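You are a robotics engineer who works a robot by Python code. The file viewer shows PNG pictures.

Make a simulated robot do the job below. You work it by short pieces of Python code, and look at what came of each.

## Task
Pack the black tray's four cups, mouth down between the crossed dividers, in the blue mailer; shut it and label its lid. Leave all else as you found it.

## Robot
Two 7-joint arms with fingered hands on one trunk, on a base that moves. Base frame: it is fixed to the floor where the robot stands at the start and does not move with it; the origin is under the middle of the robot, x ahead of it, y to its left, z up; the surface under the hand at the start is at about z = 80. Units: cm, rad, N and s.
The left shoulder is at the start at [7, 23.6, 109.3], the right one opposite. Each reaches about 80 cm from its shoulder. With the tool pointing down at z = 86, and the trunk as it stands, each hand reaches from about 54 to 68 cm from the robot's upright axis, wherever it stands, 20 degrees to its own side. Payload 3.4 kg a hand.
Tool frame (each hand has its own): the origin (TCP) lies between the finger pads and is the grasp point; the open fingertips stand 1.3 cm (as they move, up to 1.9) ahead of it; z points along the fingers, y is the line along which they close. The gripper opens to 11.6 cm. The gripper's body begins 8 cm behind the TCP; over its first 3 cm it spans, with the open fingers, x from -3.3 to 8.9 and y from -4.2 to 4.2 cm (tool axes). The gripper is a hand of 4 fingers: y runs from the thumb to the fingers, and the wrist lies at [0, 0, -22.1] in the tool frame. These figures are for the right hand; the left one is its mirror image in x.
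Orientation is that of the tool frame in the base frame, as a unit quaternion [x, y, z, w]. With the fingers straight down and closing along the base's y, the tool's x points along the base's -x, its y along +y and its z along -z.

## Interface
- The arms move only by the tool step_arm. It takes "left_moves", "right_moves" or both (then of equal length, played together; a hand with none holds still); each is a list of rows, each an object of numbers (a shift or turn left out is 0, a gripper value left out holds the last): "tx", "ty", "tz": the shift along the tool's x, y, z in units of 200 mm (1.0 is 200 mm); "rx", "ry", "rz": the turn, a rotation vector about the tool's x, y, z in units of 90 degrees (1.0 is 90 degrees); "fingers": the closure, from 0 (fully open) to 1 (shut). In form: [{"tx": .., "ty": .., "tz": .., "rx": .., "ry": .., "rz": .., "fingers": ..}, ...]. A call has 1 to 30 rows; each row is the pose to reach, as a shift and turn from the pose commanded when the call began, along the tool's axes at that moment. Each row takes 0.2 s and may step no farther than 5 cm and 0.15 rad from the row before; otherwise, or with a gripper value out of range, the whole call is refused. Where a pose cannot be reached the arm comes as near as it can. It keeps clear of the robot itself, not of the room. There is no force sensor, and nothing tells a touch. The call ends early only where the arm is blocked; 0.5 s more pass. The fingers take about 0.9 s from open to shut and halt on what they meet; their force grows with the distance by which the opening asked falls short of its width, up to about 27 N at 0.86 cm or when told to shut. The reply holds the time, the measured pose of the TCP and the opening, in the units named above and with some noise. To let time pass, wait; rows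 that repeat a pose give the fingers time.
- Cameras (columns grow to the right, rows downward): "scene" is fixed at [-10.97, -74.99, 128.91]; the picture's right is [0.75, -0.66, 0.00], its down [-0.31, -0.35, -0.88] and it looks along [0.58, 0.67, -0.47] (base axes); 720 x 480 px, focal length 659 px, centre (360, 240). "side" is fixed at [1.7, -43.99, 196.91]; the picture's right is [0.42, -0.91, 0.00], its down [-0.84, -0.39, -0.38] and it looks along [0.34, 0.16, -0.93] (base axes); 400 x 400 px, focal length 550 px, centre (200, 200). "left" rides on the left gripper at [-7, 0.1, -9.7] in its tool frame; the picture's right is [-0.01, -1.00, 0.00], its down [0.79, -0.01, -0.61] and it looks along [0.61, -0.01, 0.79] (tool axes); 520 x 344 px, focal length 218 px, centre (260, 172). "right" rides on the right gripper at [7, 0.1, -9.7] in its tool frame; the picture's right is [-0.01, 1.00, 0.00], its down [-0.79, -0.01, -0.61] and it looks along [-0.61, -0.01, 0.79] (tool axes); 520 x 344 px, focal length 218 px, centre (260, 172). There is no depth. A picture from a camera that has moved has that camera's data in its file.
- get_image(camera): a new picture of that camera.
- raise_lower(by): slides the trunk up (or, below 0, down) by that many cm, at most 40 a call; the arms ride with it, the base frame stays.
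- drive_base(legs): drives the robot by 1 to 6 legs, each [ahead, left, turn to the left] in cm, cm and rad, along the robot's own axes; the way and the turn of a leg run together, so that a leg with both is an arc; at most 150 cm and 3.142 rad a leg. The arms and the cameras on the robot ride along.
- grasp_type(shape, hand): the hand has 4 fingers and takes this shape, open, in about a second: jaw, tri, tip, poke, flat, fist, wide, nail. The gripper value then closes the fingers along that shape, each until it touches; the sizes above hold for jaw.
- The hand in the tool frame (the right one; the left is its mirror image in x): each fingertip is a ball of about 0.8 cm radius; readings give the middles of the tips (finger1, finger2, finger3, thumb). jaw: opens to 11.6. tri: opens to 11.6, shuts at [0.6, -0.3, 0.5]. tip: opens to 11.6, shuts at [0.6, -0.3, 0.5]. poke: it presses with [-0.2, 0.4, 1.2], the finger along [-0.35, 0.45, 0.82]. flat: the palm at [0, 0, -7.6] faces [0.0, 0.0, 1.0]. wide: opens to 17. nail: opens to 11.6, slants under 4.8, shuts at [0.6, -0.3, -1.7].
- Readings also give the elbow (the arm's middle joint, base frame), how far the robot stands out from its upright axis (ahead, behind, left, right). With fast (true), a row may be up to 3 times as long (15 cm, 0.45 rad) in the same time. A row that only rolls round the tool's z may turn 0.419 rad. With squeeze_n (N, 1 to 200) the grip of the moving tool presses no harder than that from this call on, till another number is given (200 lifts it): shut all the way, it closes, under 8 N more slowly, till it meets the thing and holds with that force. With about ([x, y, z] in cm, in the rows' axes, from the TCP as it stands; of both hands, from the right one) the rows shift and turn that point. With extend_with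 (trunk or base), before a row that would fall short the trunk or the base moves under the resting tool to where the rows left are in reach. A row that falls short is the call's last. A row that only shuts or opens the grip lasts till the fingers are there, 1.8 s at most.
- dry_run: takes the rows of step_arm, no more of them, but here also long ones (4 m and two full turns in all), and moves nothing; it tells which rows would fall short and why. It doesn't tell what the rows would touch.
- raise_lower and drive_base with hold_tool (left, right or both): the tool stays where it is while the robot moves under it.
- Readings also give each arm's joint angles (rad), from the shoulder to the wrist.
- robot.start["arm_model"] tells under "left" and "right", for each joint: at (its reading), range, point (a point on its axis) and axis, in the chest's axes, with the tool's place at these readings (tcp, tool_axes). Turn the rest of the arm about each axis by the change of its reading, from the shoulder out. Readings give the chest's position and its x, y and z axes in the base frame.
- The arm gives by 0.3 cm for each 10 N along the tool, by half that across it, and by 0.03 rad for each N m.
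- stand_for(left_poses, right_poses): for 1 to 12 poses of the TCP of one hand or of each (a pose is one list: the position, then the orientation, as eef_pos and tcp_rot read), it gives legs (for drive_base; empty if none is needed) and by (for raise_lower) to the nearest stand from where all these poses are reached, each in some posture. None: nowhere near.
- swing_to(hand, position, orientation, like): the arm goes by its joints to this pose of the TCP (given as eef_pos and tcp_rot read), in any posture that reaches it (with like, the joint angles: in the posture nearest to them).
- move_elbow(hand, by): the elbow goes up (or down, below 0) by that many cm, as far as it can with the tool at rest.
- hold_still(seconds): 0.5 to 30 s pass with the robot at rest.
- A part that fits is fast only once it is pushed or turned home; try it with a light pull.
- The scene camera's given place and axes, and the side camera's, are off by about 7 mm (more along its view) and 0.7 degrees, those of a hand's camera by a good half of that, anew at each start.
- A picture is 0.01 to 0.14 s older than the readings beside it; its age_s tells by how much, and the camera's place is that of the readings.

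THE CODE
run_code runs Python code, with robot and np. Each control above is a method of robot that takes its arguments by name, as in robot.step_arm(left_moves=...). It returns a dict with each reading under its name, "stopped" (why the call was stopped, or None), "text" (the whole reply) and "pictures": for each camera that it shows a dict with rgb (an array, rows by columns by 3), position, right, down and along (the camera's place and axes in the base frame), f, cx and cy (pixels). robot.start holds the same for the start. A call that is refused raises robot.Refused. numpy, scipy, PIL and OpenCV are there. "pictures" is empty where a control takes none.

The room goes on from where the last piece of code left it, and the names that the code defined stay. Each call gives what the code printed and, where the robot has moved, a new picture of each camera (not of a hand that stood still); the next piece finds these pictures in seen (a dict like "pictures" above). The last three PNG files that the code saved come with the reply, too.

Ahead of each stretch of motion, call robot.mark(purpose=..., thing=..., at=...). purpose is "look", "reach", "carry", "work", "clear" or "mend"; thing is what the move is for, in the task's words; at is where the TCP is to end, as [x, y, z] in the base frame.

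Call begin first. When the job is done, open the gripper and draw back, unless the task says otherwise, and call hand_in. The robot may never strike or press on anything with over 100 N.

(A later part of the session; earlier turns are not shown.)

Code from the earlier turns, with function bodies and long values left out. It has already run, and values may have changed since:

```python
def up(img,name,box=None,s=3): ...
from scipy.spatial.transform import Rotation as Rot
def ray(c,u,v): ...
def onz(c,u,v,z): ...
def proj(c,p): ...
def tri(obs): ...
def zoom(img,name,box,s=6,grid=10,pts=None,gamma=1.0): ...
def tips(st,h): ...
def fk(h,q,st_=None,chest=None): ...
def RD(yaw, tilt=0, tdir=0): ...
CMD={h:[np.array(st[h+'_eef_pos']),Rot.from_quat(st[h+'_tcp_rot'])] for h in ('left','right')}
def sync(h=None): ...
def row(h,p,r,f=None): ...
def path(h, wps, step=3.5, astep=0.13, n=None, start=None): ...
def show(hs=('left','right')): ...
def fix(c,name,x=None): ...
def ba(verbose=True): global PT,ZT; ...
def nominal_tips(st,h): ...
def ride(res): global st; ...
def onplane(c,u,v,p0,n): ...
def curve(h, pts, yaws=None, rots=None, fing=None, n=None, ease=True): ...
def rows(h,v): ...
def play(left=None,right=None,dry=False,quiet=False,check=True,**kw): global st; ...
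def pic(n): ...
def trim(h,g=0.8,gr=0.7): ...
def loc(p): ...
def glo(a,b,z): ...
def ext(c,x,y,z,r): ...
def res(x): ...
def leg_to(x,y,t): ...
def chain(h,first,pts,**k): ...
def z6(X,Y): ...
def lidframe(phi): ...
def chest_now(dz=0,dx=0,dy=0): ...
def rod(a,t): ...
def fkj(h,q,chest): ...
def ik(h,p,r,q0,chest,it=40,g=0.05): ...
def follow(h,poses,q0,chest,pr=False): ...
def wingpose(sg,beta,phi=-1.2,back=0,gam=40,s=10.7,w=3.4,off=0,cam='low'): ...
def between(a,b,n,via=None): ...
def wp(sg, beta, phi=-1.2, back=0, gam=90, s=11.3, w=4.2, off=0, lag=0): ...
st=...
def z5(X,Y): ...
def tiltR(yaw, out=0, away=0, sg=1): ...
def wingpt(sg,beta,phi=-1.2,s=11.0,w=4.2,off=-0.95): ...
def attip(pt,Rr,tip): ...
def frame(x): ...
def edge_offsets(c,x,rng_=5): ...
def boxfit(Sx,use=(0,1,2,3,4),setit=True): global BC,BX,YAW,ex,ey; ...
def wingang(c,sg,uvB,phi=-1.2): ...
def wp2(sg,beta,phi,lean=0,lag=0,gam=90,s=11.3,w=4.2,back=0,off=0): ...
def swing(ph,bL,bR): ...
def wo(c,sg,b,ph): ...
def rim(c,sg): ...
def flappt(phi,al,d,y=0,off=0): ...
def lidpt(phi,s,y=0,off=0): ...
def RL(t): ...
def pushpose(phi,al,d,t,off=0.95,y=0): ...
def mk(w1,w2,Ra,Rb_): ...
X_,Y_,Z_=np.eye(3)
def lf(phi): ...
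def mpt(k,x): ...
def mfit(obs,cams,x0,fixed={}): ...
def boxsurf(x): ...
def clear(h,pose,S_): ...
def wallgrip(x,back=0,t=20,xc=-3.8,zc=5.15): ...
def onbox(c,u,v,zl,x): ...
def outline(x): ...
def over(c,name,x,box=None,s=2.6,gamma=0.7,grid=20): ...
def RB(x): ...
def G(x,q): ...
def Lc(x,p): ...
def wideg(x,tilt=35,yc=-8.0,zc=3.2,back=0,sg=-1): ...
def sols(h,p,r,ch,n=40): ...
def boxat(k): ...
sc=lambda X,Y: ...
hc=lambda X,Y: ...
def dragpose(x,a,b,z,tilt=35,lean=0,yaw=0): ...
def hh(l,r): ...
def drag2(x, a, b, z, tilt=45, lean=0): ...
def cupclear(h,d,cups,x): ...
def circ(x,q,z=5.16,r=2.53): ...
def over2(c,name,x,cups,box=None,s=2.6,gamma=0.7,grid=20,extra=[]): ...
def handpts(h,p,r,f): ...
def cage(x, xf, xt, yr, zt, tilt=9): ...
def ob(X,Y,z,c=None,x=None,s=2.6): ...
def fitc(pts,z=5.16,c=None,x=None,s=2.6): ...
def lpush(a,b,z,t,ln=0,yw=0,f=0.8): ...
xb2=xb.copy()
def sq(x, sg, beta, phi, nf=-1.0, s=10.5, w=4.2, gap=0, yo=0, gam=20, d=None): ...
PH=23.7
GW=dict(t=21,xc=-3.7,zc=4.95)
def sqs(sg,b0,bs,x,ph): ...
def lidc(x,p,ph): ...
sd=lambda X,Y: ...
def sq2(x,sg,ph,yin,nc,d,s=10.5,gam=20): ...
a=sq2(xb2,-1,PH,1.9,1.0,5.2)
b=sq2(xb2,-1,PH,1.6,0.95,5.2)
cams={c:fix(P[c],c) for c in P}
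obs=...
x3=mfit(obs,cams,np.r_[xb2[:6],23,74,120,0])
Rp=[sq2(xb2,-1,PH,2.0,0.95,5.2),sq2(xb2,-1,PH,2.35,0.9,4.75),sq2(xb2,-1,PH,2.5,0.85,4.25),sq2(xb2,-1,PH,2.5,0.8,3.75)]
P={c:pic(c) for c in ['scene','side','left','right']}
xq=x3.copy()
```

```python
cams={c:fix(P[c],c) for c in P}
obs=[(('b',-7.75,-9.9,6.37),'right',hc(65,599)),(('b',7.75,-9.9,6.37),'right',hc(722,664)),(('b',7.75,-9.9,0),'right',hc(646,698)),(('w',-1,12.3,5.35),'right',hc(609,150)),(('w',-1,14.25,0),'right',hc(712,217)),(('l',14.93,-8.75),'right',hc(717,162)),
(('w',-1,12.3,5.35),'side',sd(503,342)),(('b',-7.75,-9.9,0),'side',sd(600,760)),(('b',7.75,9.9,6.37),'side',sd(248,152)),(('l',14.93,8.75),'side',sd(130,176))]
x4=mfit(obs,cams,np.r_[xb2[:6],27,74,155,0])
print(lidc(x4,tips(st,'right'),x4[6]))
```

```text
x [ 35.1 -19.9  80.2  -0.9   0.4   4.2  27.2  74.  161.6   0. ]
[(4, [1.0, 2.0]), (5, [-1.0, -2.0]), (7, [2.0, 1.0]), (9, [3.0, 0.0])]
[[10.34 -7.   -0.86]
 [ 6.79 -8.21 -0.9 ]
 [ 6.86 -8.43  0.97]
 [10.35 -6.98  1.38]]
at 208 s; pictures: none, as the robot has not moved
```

```python
Rp=[sq2(xb2,-1,PH,2.3,0.95,5.2),sq2(xb2,-1,PH,1.7,1.05,5.2),sq2(xb2,-1,PH,0.6,1.2,5.2),sq2(xb2,-1,PH,-0.8,1.3,5.2),sq2(xb2,-1,PH,-2.2,1.3,5.2)]
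robot.mark(purpose="clear",thing="right wing of the mailer's lid",at=[float(v) for v in Rp[-1][0]])
play(right=Rp)
P={c:pic(c) for c in ['scene','side','left','right']}
xq=xb2.copy(); xq[8]=90
over2('right','a.png',xq,[]); over2('side','b.png',xq,[],(90,150,250,290),6,0.6,10); over2('left','c.png',xq,[],(0,20,320,344),3.2,0.6)
```

```text
right pos [38.96, -31.48, 93.97] err [-0.12  0.17 -0.12] rerr [ 0.2 -0.2 -0. ] open 3.53 q [0.785, 0.958, -1.154, 1.522, 2.531, -0.857, -0.525] elbow [11.68, -66.74, 110.15]
t 209.6 stopped None base [-12.15, -23.69, 0.074] chest [-11.53, -23.83, 121.82]
at 210 s; pictures: scene, right, side, a.png, b.png, c.png
```

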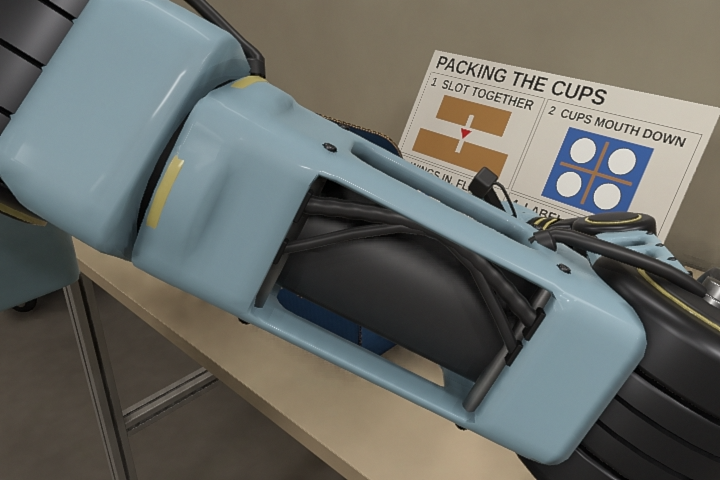

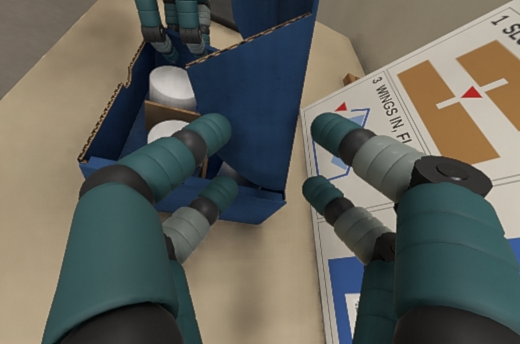

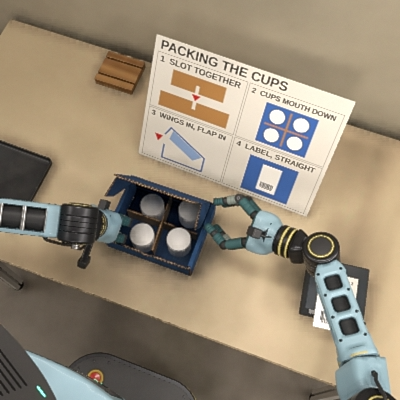

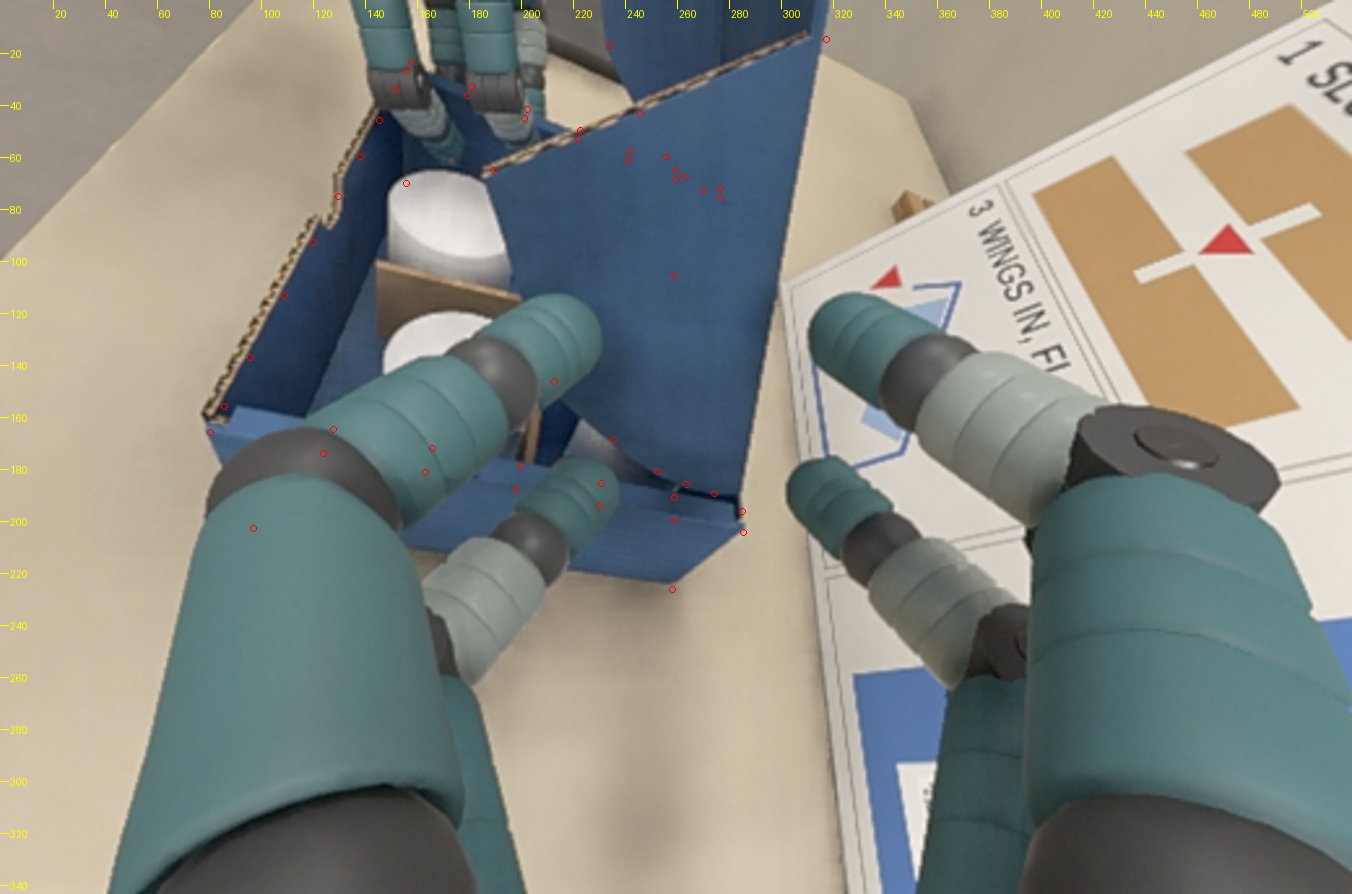

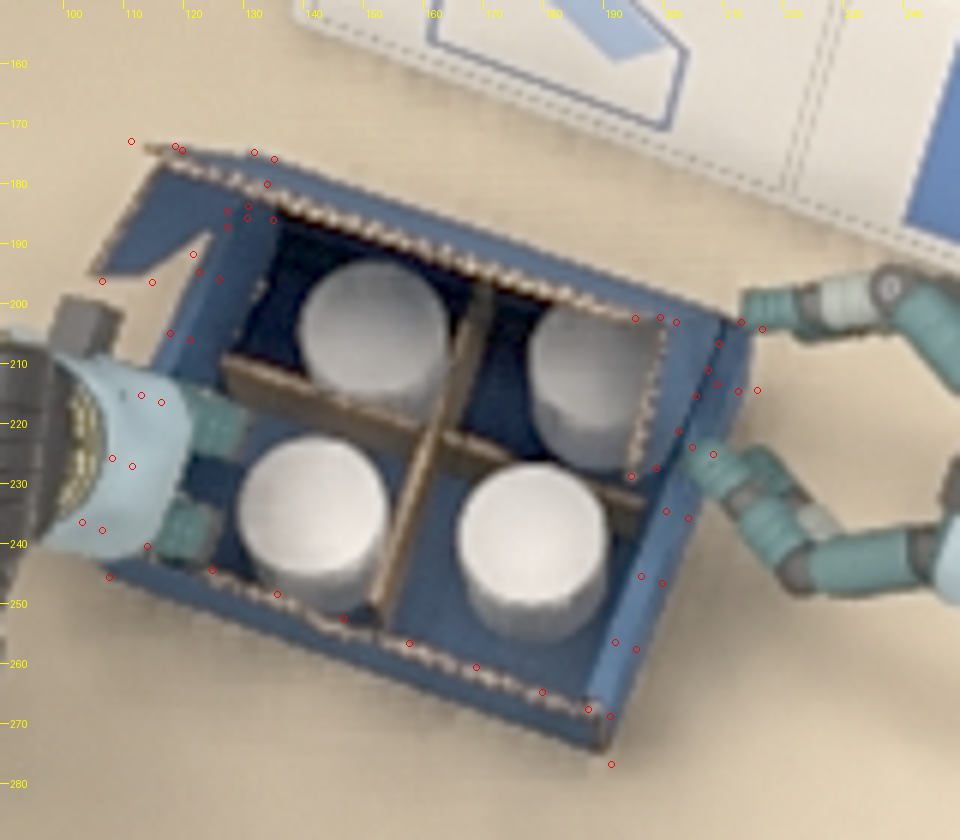

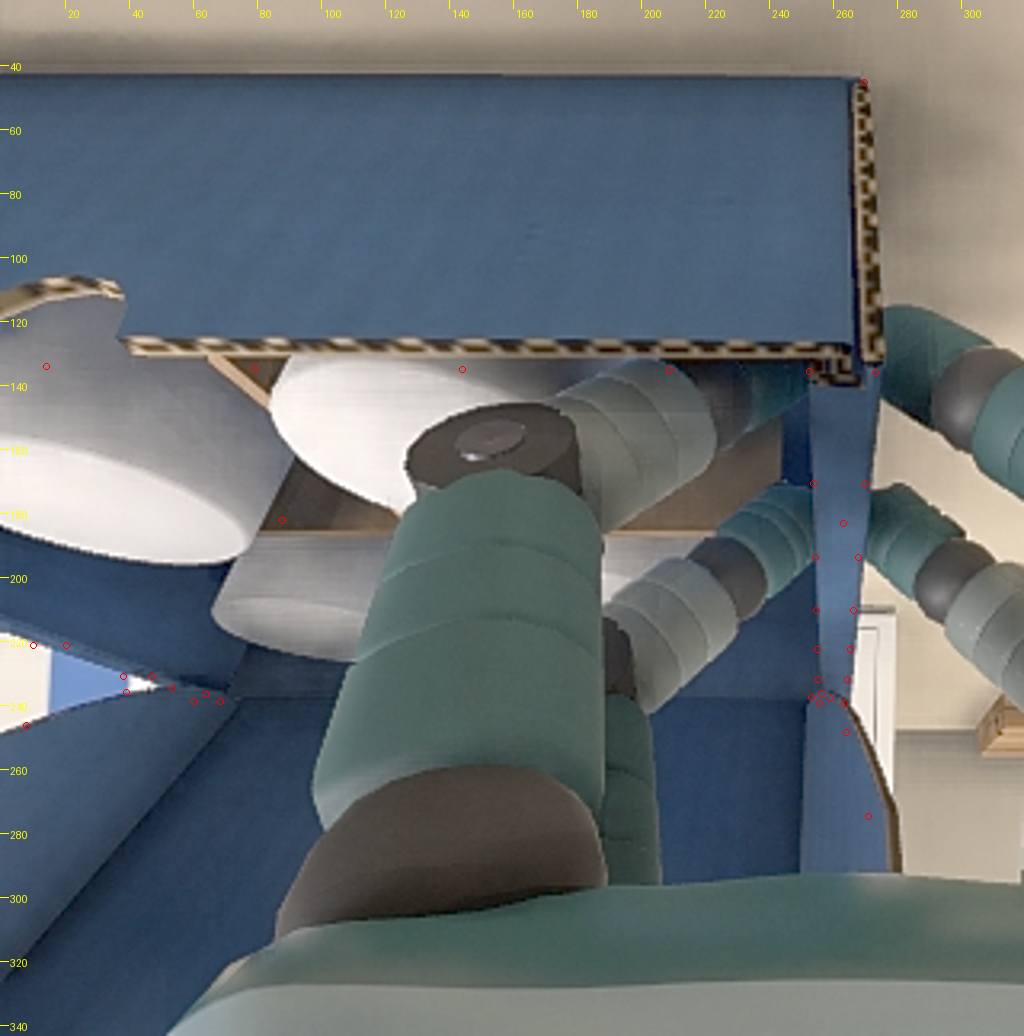

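```python
cams={c:fix(P[c],c) for c in P}
zoom(P['side'],'a.png',(180,190,225,245),18,5,gamma=0.6); zoom(P['side'],'b.png',(98,165,143,220),18,5,gamma=0.6); zoom(P['left'],'c.png',(235,215,305,300),11,5,gamma=0.5)
lc=lambda X,Y:(X/3.2,20+Y/3.2)
obs=[(('b',-7.75,-9.9,6.37),'right',hc(207,427)),(('b',7.75,-9.9,6.37),'right',hc(744,527)),(('b',7.75,-9.9,0),'right',hc(668,582)),(('w',-1,12.3,5.35),'right',hc(483,173)),(('w',-1,14.25,0),'right',hc(818,31)),
(('w',-1,12.3,5.35),'side',sd(630,476)),(('b',-7.75,-9.9,0),'side',sd(607,755)),(('b',7.75,9.9,6.37),'side',sd(250,152)),(('l',14.93,8.75),'side',sd(144,147)),(('w',1,12.3,5.35),'side',sd(90,274)),(('b',-7.75,9.9,0),'left',lc(868,77)),(('b',-7.75,9.9,6.37),'left',lc(885,363))]
x5=mfit(obs,cams,np.r_[xb2[:6],24,70,90,0])
```

```text
x [ 35.3 -19.7  80.1   0.1  -0.3   3.9  23.3  69.9  87.1   0. ]
[(8, [3.0, 0.0])]
at 210 s; pictures: a.png, b.png, c.png
```

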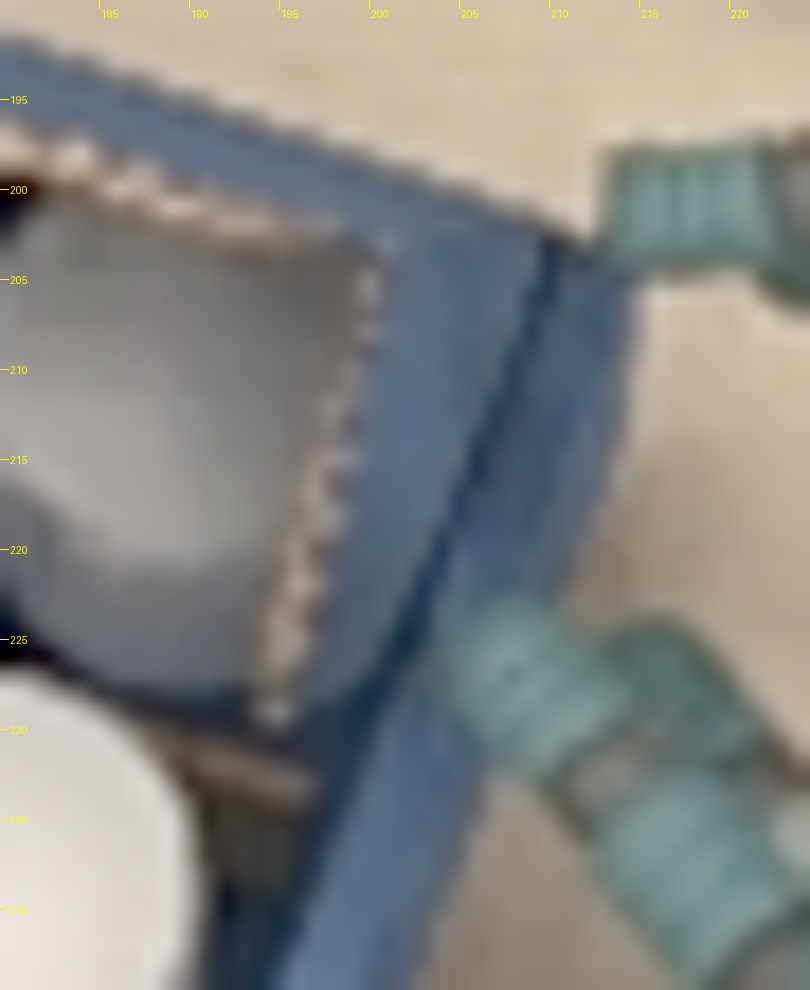

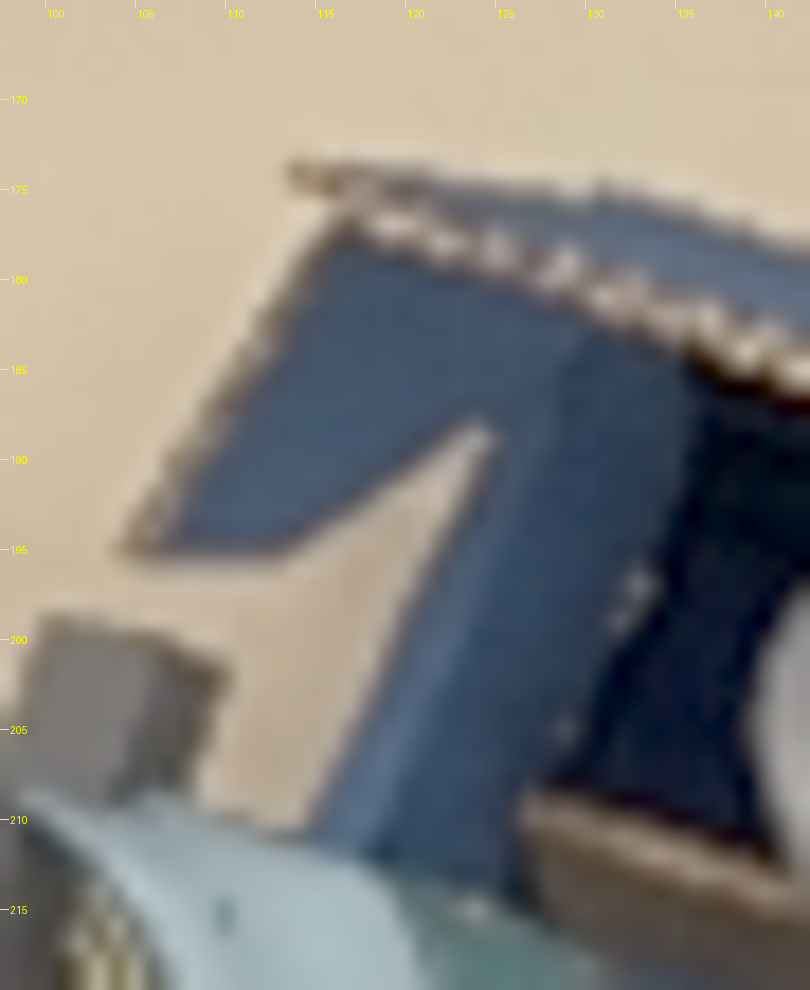

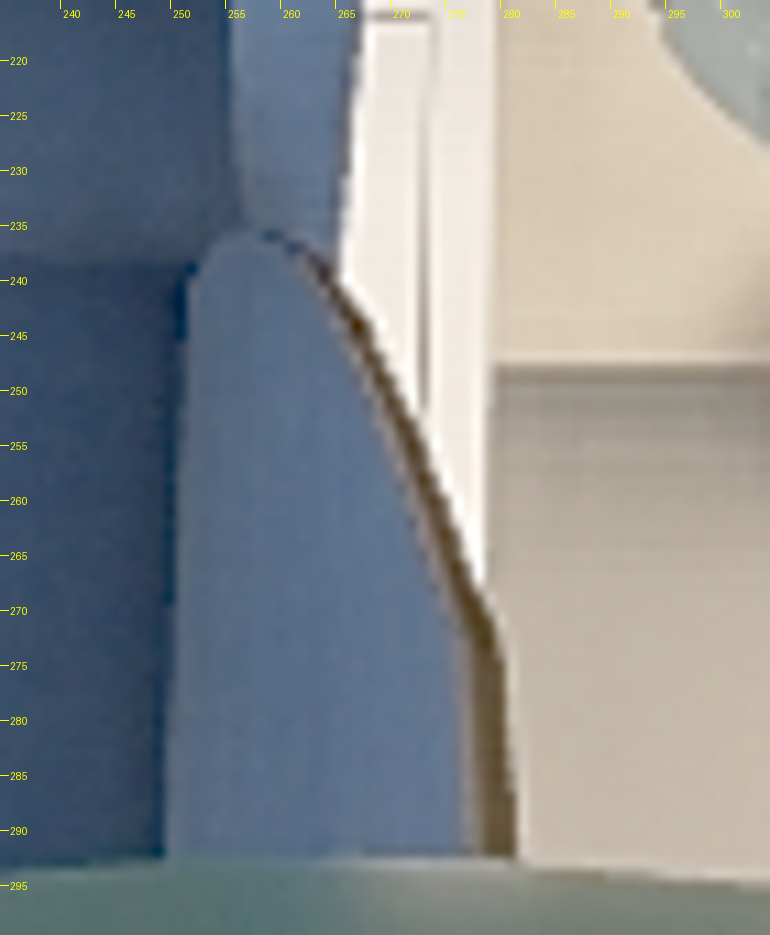

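```python
xc_=np.r_[35.33,-19.75,80.13,0,0,3.9,23.5,69,87,0]
xd=xc_.copy(); xd[:2]+=[-2.2,-0.15]
def fp(x,ph,al,dc=3.4,yc=-2.0,gam=40,back=0,f=1.0,lag=0):
    H,sh,n=lf(ph); _,fh,fn=lf(ph+al); c=H+14.93*sh+dc*fh+yc*Y_; _,fh,fn=lf(ph+al-lag); g=np.radians(gam)
    z=Y_*np.cos(g)-fh*np.sin(g); y=-fn; r=Rot.from_matrix(np.c_[np.cross(y,z),y,z])
    return G(x,c-(0.42+back)*z),RB(x)*r,f
def xs(x,**k):
    x=x.copy()
    for n_,i in dict(ph=6,bL=7,bR=8,al=9).items():
        if n_ in k: x[i]=k[n_]
    return x
gl=wallgrip(xd,0,**GW); dl=xd[:3]-xc_[:3]; Lend=(CMD['left'][0]+dl,CMD['left'][1],1.0)
for al in (0,30,60,80,90):
    d=fp(xd,23.5,al); c=clear('right',d,boxsurf(xs(xd,al=al))); print(al,{k:c[k] for k in('lid','Rw','Lw','front','Rwall')},hh(Lend,d),'wrist',(d[0]-d[1].apply([0,0,22.1])).round(0))
pre=fp(xd,23.5,0,back=4.5,f=0.69)
Rp=curve('right',[G(xc_,[1.6,-12.5,20.0]),fp(xd,23.5,0,back=8,f=0.69)[0]+[0.5,0,-0.8],pre[0]],rots=[(1,pre[1])])
Lp=path('left',[Lend+(3,5)])
for i,d in enumerate(Rp):
    k=min(1,(i+1)/5); c=clear('right',d,boxsurf(xc_*(1-k)+xd*k)); print(Lc(xd,d[0]).round(1),min(c.values()),min(c,key=c.get))
al_=[fp(xd,23.5,a) for a in (0,20,40,60,80)]
o=follow('right',Rp+al_,np.array(st['right_joint angles']),chest_now()); print(o[:3],o[3][-1].round(2))
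play(left=Lp,right=Rp+al_,dry=True)
```

```text
0 {'lid': 1.5, 'Rw': 5.1, 'Lw': 10.2, 'front': 15.8, 'Rwall': 15.5} 8.8 wrist [ 29. -39. 117.]
30 {'lid': 1.4, 'Rw': 4.0, 'Lw': 10.2, 'front': 12.7, 'Rwall': 12.6} 7.8 wrist [ 22. -40. 111.]
60 {'lid': 1.3, 'Rw': 1.9, 'Lw': 10.1, 'front': 9.7, 'Rwall': 9.7} 6.5 wrist [ 18. -40. 102.]
80 {'lid': 1.2, 'Rw': 0.5, 'Lw': 9.9, 'front': 6.8, 'Rwall': 6.8} 6.1 wrist [ 19. -40.  96.]
90 {'lid': 1.2, 'Rw': 0.2, 'Lw': 9.9, 'front': 4.7, 'Rwall': 4.7} 6.2 wrist [ 20. -40.  93.]
[  4.9 -12.4  15.7] 1.6 Rw
[  4.2 -12.5  18.9] 2.0 Rw
[  2.9 -12.2  21.9] 2.3 flap
[  1.1 -11.3  24.4] 1.6 flap
[-0.8 -9.8 26.6] 2.4 flap
[-1.2 -7.  26.8] 1.8 flap
[-1.  -5.8 26.1] 1.8 flap
(np.float64(0.17), np.int64(4), np.float64(0.0)) [-0.15  0.6  -0.57  2.07 -0.44  0.21  0.67]
every row is in reach
left fingertips at the last pose, as now bent (base frame): [[27.1, -11.7, 84.4], [30.6, -11.4, 85.7], [30.4, -9.5, 85.8], [26.9, -9.8, 84.3]]
right fingertips at the last pose, as now bent (base frame): [[29.6, -20.9, 101.6], [32.5, -23.2, 102.3], [33.8, -23.0, 97.2], [30.9, -20.9, 96.6]]
at 210 s; pictures: scene, side
```

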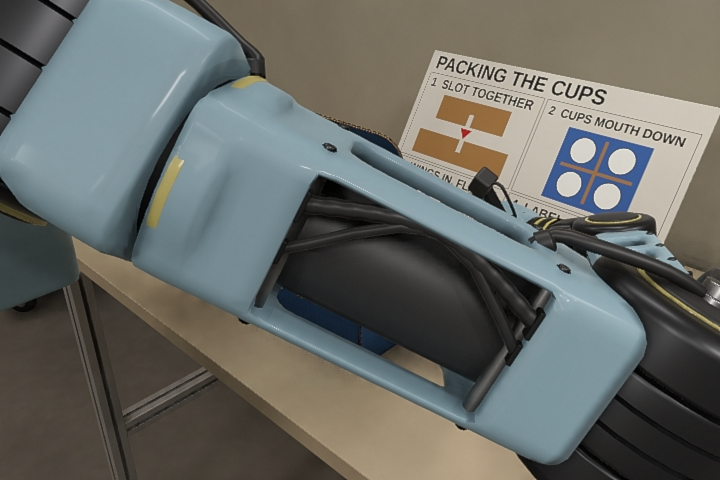

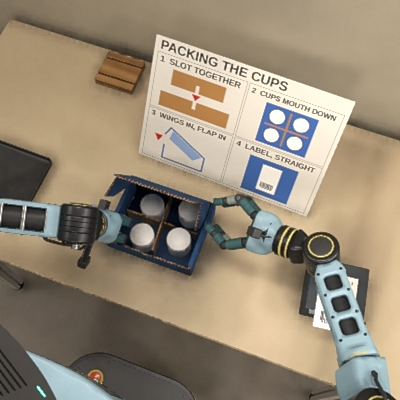

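```python
qR=np.array(st['right_joint angles'])
for gam,yc in ((40,-2.0),(33,-2.0)):
    o=follow('right',Rp+[fp(xd,23.5,a,yc=yc,gam=gam) for a in range(0,85,8)],qR,chest_now())
    for a,q in zip(range(0,85,8),o[3][len(Rp):]): print(gam,a,q.round(2),fkj('right',q,chest_now())[2][3].round(0),clear('right',fp(xd,23.5,a,yc=yc,gam=gam),boxsurf(xs(xd,al=a)))['Rw'])
```

```text
40 0 [ 0.88  0.89 -0.98  2.12  1.41 -0.87  0.82] [ 14. -65. 111.] 5.1
40 8 [ 0.83  0.94 -0.99  2.2   1.26 -0.77  0.82] [ 13. -66. 111.] 5.0
40 16 [ 0.76  0.97 -1.    2.27  1.08 -0.68  0.83] [ 11. -67. 110.] 4.8
40 24 [ 0.68  1.   -1.01  2.31  0.87 -0.59  0.86] [ 10. -67. 110.] 4.4
40 32 [ 0.58  1.   -0.99  2.34  0.65 -0.51  0.88] [  9. -68. 109.] 3.9
40 40 [ 0.45  0.99 -0.95  2.35  0.41 -0.43  0.89] [  7. -68. 107.] 3.3
40 48 [ 0.3   0.96 -0.89  2.33  0.19 -0.34  0.88] [  5. -67. 106.] 2.8
40 56 [ 0.16  0.9  -0.81  2.29 -0.   -0.23  0.85] [  3. -67. 104.] 2.2
40 64 [ 0.03  0.82 -0.73  2.23 -0.16 -0.1   0.79] [  1. -65. 102.] 1.6
40 72 [-0.08  0.72 -0.65  2.16 -0.28  0.04  0.71] [ -1. -63. 100.] 0.9
40 80 [-0.14  0.62 -0.59  2.07 -0.36  0.21  0.6 ] [ -3. -61.  99.] 0.5
33 0 [ 0.79  0.91 -0.94  2.07  1.58 -0.78  0.61] [ 13. -66. 110.] 4.8
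33 8 [ 0.74  0.95 -0.94  2.14  1.47 -0.68  0.58] [ 12. -67. 110.] 4.7
33 16 [ 0.69  0.98 -0.95  2.2   1.34 -0.58  0.54] [ 10. -67. 110.] 4.3
33 24 [ 0.62  1.01 -0.96  2.24  1.2  -0.47  0.51] [  9. -68. 109.] 3.9
33 32 [ 0.55  1.02 -0.96  2.26  1.04 -0.37  0.49] [  8. -68. 109.] 3.4
33 40 [ 0.46  1.02 -0.95  2.27  0.87 -0.27  0.47] [  7. -68. 108.] 2.8
33 48 [ 0.37  1.   -0.92  2.25  0.72 -0.18  0.42] [  6. -68. 107.] 2.3
33 56 [ 0.28  0.97 -0.89  2.22  0.6  -0.08  0.35] [  5. -68. 106.] 1.7
33 64 [ 0.22  0.94 -0.88  2.17  0.5   0.04  0.27] [  4. -67. 105.] 1.0
33 72 [ 0.18  0.9  -0.88  2.11  0.42  0.15  0.19] [  3. -66. 104.] 0.3
33 80 [ 0.17  0.86 -0.88  2.03  0.34  0.28  0.11] [  3. -66. 103.] -0.1
at 210 s; pictures: none, as the robot has not moved
```

```python
Rp=curve('right',[G(xc_,[1.6,-13.0,20.0]),fp(xd,23.5,0,back=8,f=0.69)[0]+[0.2,-0.6,-0.4],pre[0]],rots=[(1,pre[1])],n=9)
Lp=path('left',[Lend+(3,4)])
print([min(clear('right',d,boxsurf(xc_*(1-min(1,(i+1)/4))+xd*min(1,(i+1)/4))).values()) for i,d in enumerate(Rp)])
robot.mark(purpose="reach",thing="flap of the mailer's lid",at=[float(v) for v in fp(xd,23.5,0)[0]])
play(left=Lp,right=Rp)
P={c:pic(c) for c in ['scene','side','left','right']}
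over2('right','a.png',xd,[]); over2('side','b.png',xd,[],(90,150,250,290),6,0.6,10); over2('left','c.png',xd,[],(0,20,320,344),3.2,0.6)
```

```text
[1.9, 2.2, 2.8, 2.3, 1.9, 2.3, 2.7, 1.9, 1.8]
left pos [28.67, -10.55, 85.24] err [-0.03  0.16 -0.18] rerr [ 0.3 -0.1  0.1] open 0.77 q [0.904, 0.719, -1.449, 2.117, -2.527, 1.484, 2.965] elbow [10.22, 17.51, 108.64]
right pos [32.54, -25.78, 106.33] err [-0.03 -0.06  0.12] rerr [0.  0.1 0. ] open 3.53 q [1.251, 1.121, -1.312, 2.203, 1.674, -0.71, 0.764] elbow [12.09, -69.42, 118.21]
t 212.1 stopped None base [-12.15, -23.69, 0.074] chest [-11.47, -23.72, 121.98]
at 212 s; pictures: scene, right, left, side, a.png, b.png, c.png
```

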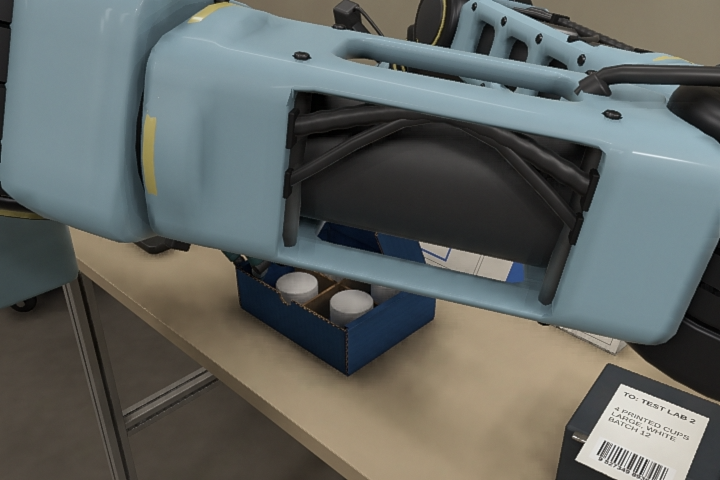

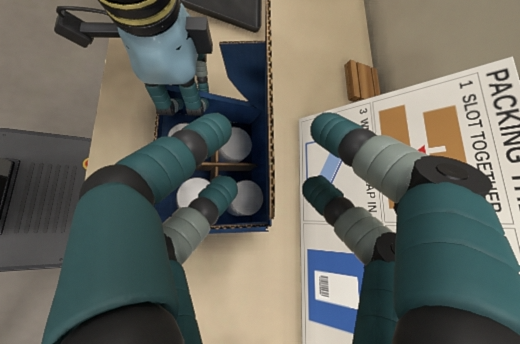

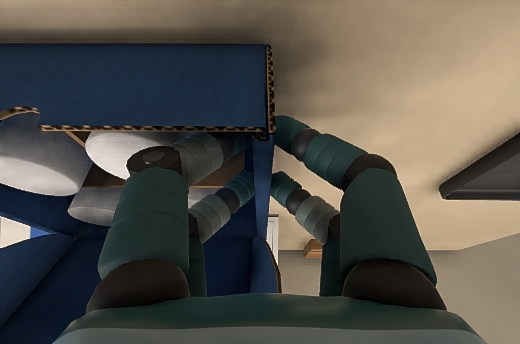

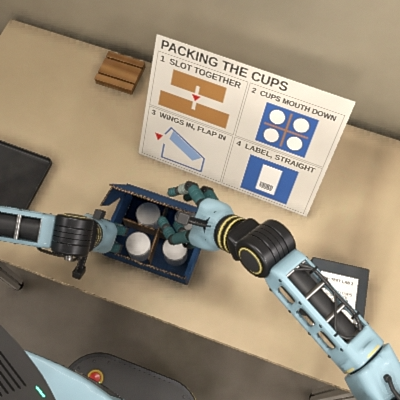

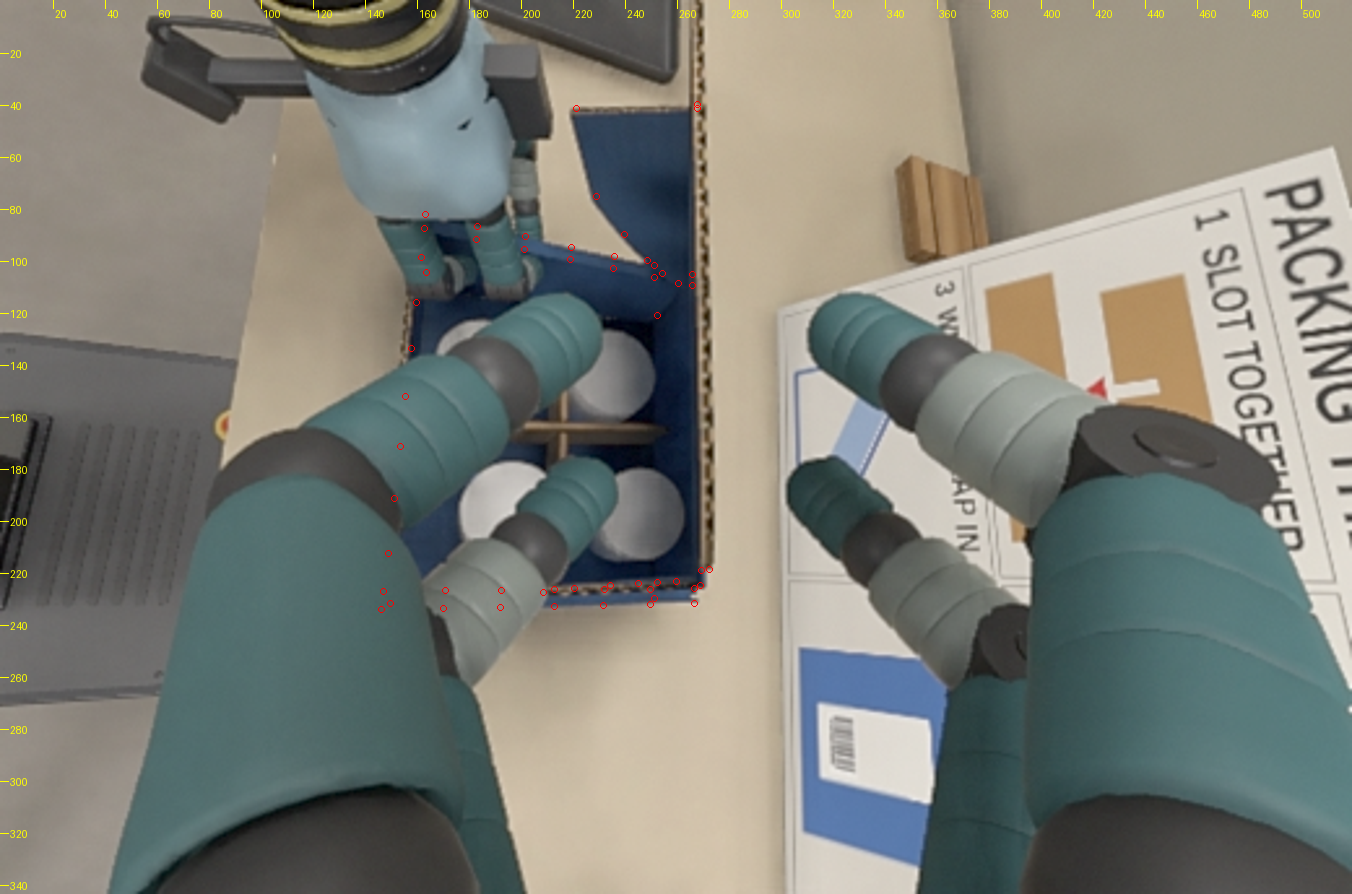

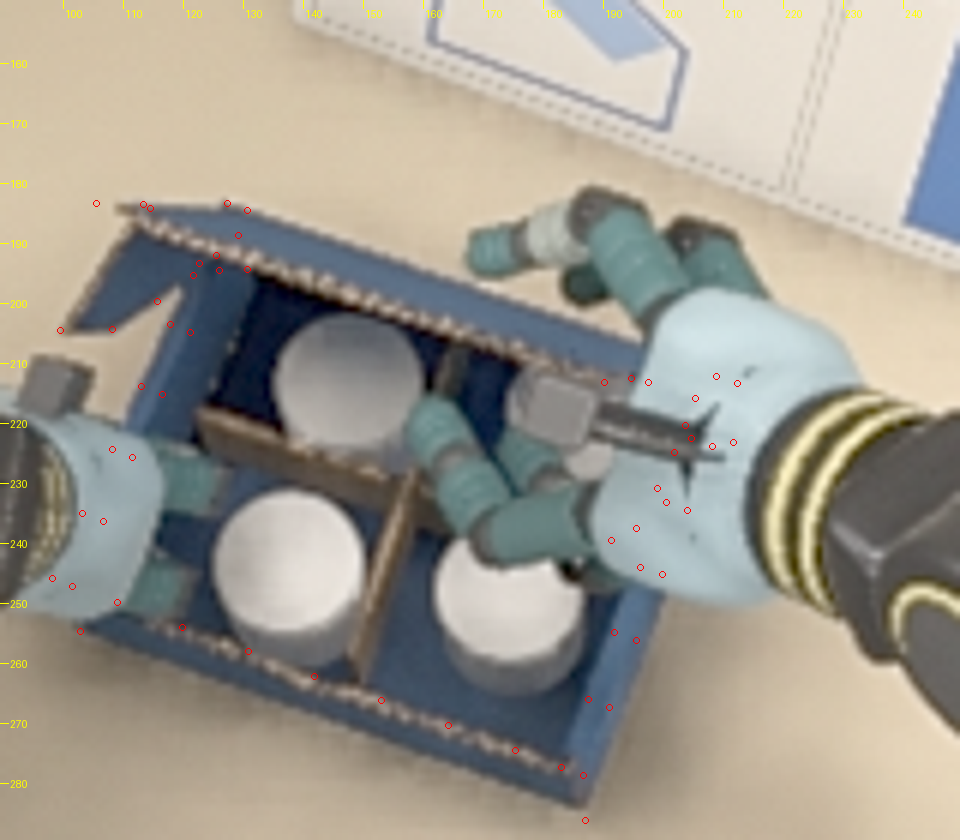

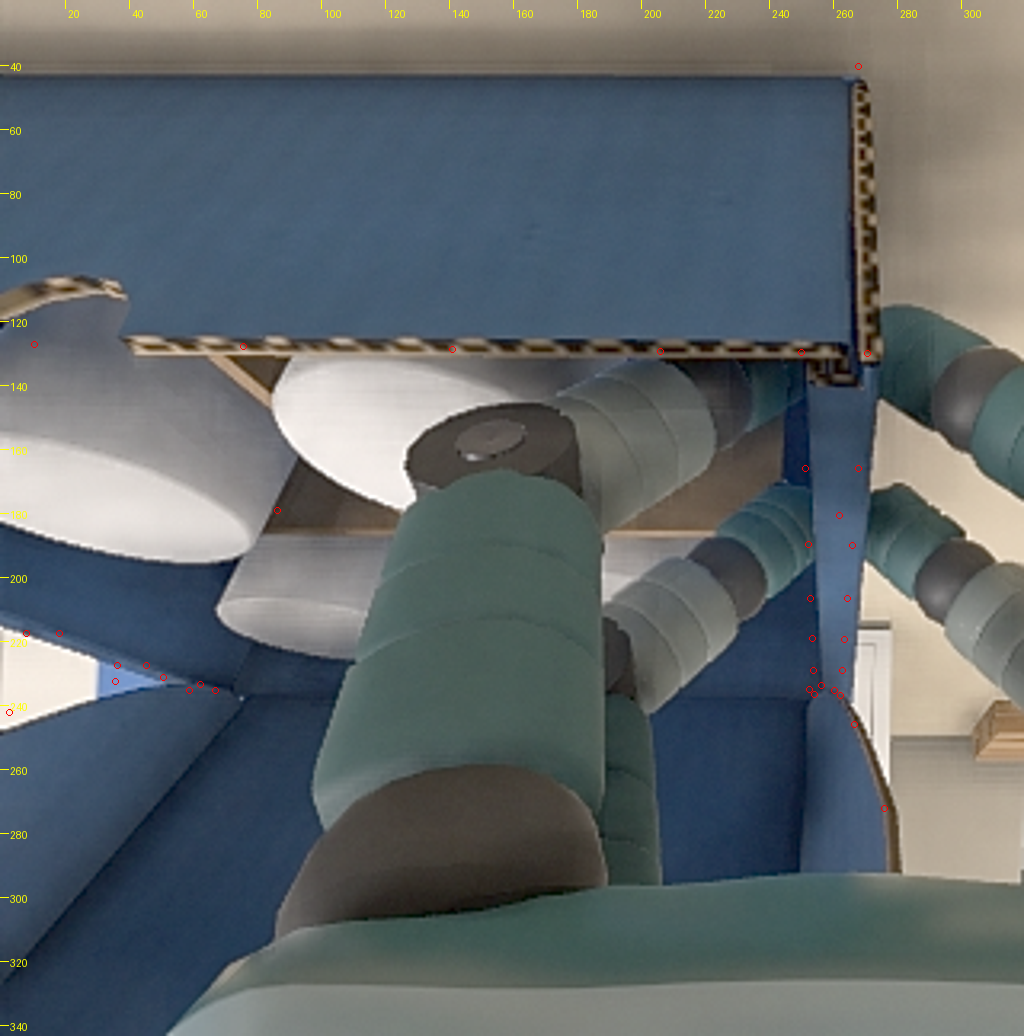

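```python
DC=3.25
a=fp(xd,23.5,0,DC,f=0.69)
play(right=path('right',[a+(1.6,)])+[(a[0],a[1],1.0)],squeeze_n=14,quiet=True)
print(st['right_opening'],st['right_fingertips'])
robot.mark(purpose="work",thing="flap of the mailer's lid",at=[float(v) for v in fp(xd,23.5,78,DC)[0]])
play(right=[fp(xd,23.5,al,DC) for al in (4,11,18,25,32,39,45,50)])
P={c:pic(c) for c in ['scene','side','left','right']}
xq=xs(xd,al=50)
over2('right','a.png',xq,[]); over2('side','b.png',xq,[],(90,150,250,290),6,0.6,10)
print(st['right_fingertips'],st['left_eef_pos'])
```

```text
0.0 [[1.92, 0.83, 0.48], [-1.92, 0.83, 0.42], [-1.88, -0.45, 0.43], [1.79, -0.47, 0.43]]
right pos [31.4, -22.2, 101.29] err [-0.18  0.13  0.1 ] rerr [0.2 0.4 0.1] open 0.0 q [0.504, 1.025, -1.117, 2.323, -0.18, -0.325, 1.309] elbow [7.47, -68.22, 108.15]
t 217.5 stopped None base [-12.15, -23.69, 0.074] chest [-11.65, -23.76, 121.88]
[[1.96, 0.96, 0.46], [-1.88, 0.69, 0.39], [-1.85, -0.67, 0.41], [1.88, -0.29, 0.33]] [28.72, -10.55, 85.23]
at 217 s; pictures: scene, right, side, a.png, b.png
```

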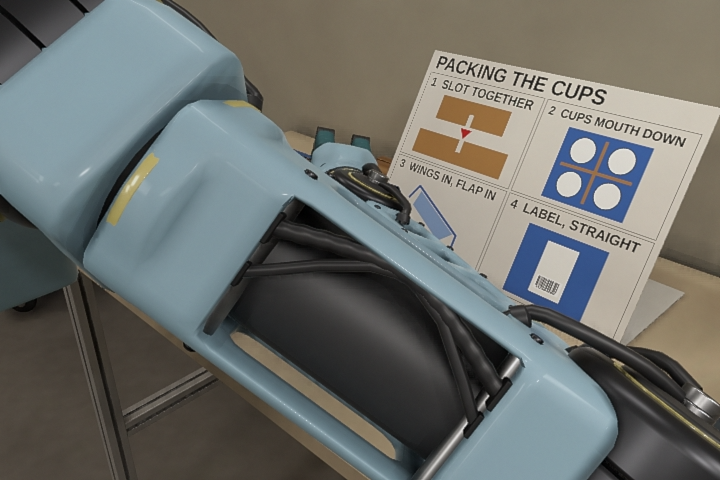

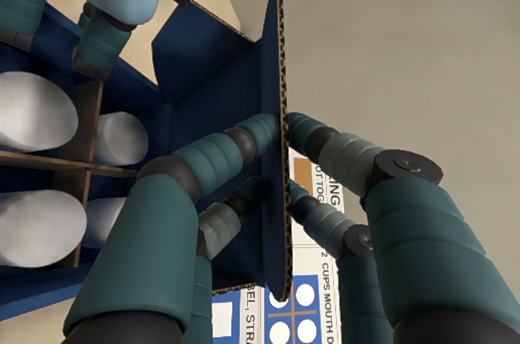

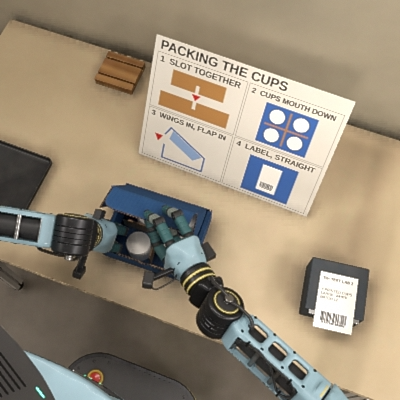

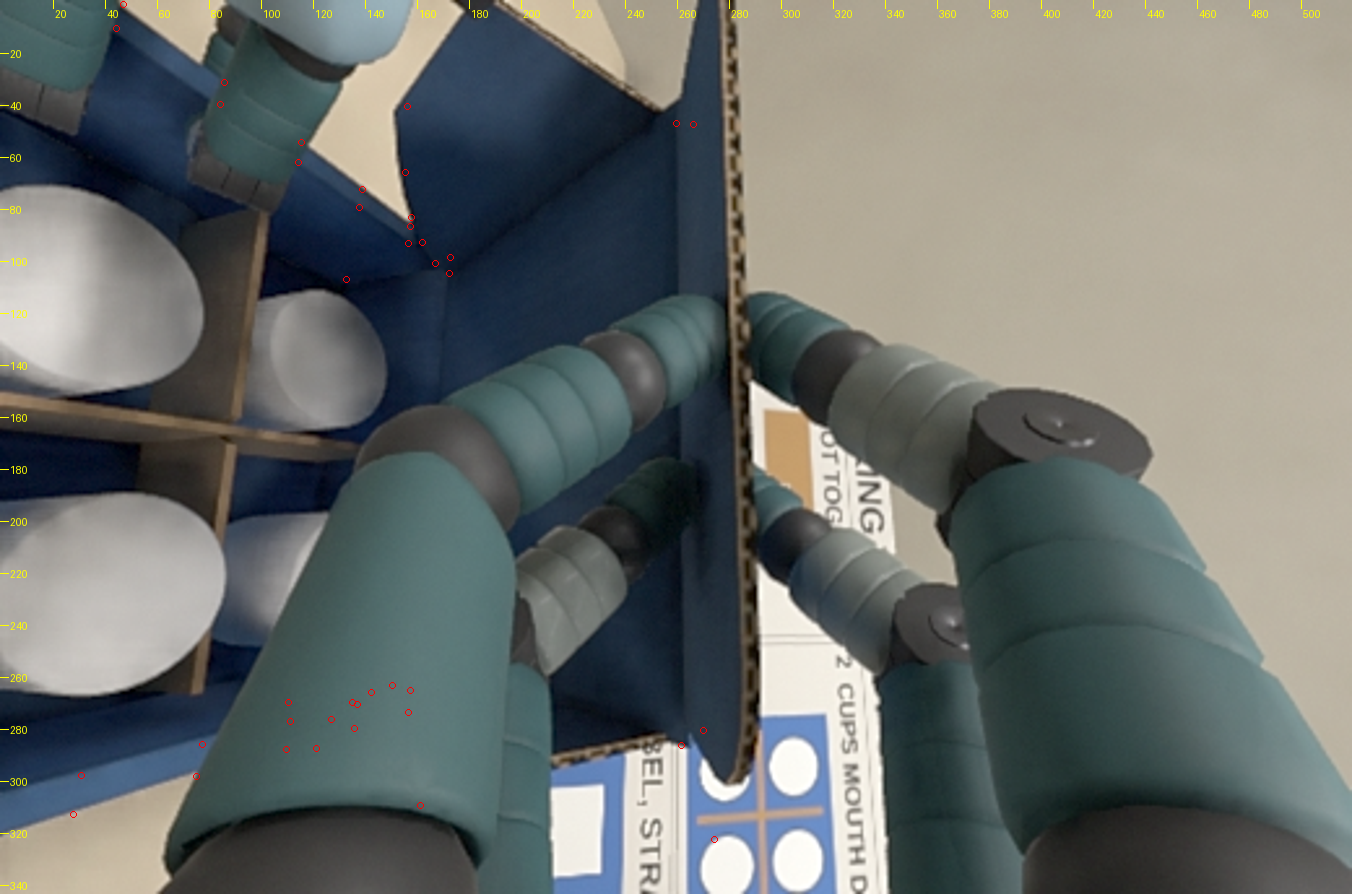

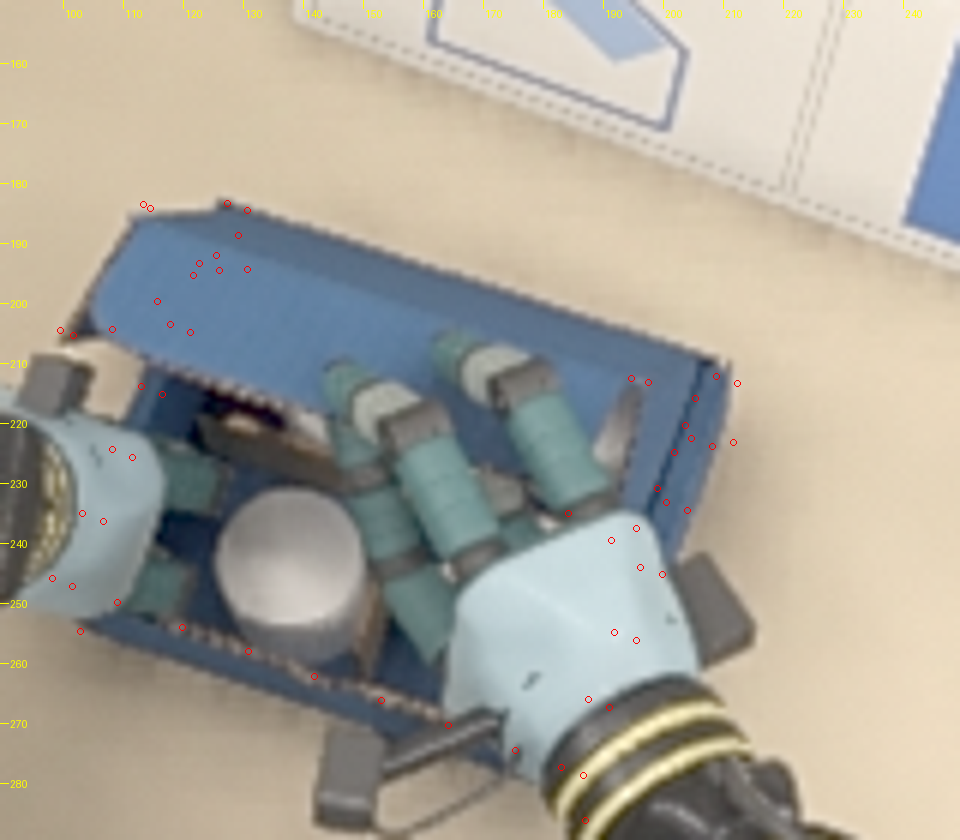

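```python
play(right=[fp(xd,23.5,al,DC) for al in (56,63,70,76,81,81,76,69,62,55,48,41,35,31)])
P={c:pic(c) for c in ['scene','side','left','right']}
xq=xs(xd,al=31)
over2('right','a.png',xq,[]); over2('side','b.png',xq,[],(90,150,250,290),6,0.6,10)
print(st['right_fingertips'],st['left_eef_pos'])
```

```text
right pos [32.18, -22.3, 102.31] err [ 0.09 -0.    0.07] rerr [ 0.1  0.1 -0.2] open 0.0 q [1.016, 1.079, -1.433, 2.339, 0.424, -0.417, 1.283] elbow [11.44, -68.53, 113.73]
t 220.8 stopped None base [-12.15, -23.69, 0.074] chest [-11.6, -23.75, 121.83]
[[1.87, 0.76, 0.39], [-1.88, 0.69, 0.39], [-1.86, -0.5, 0.39], [1.86, -0.56, 0.46]] [28.68, -10.55, 85.27]
at 221 s; pictures: scene, right, side, a.png, b.png
```

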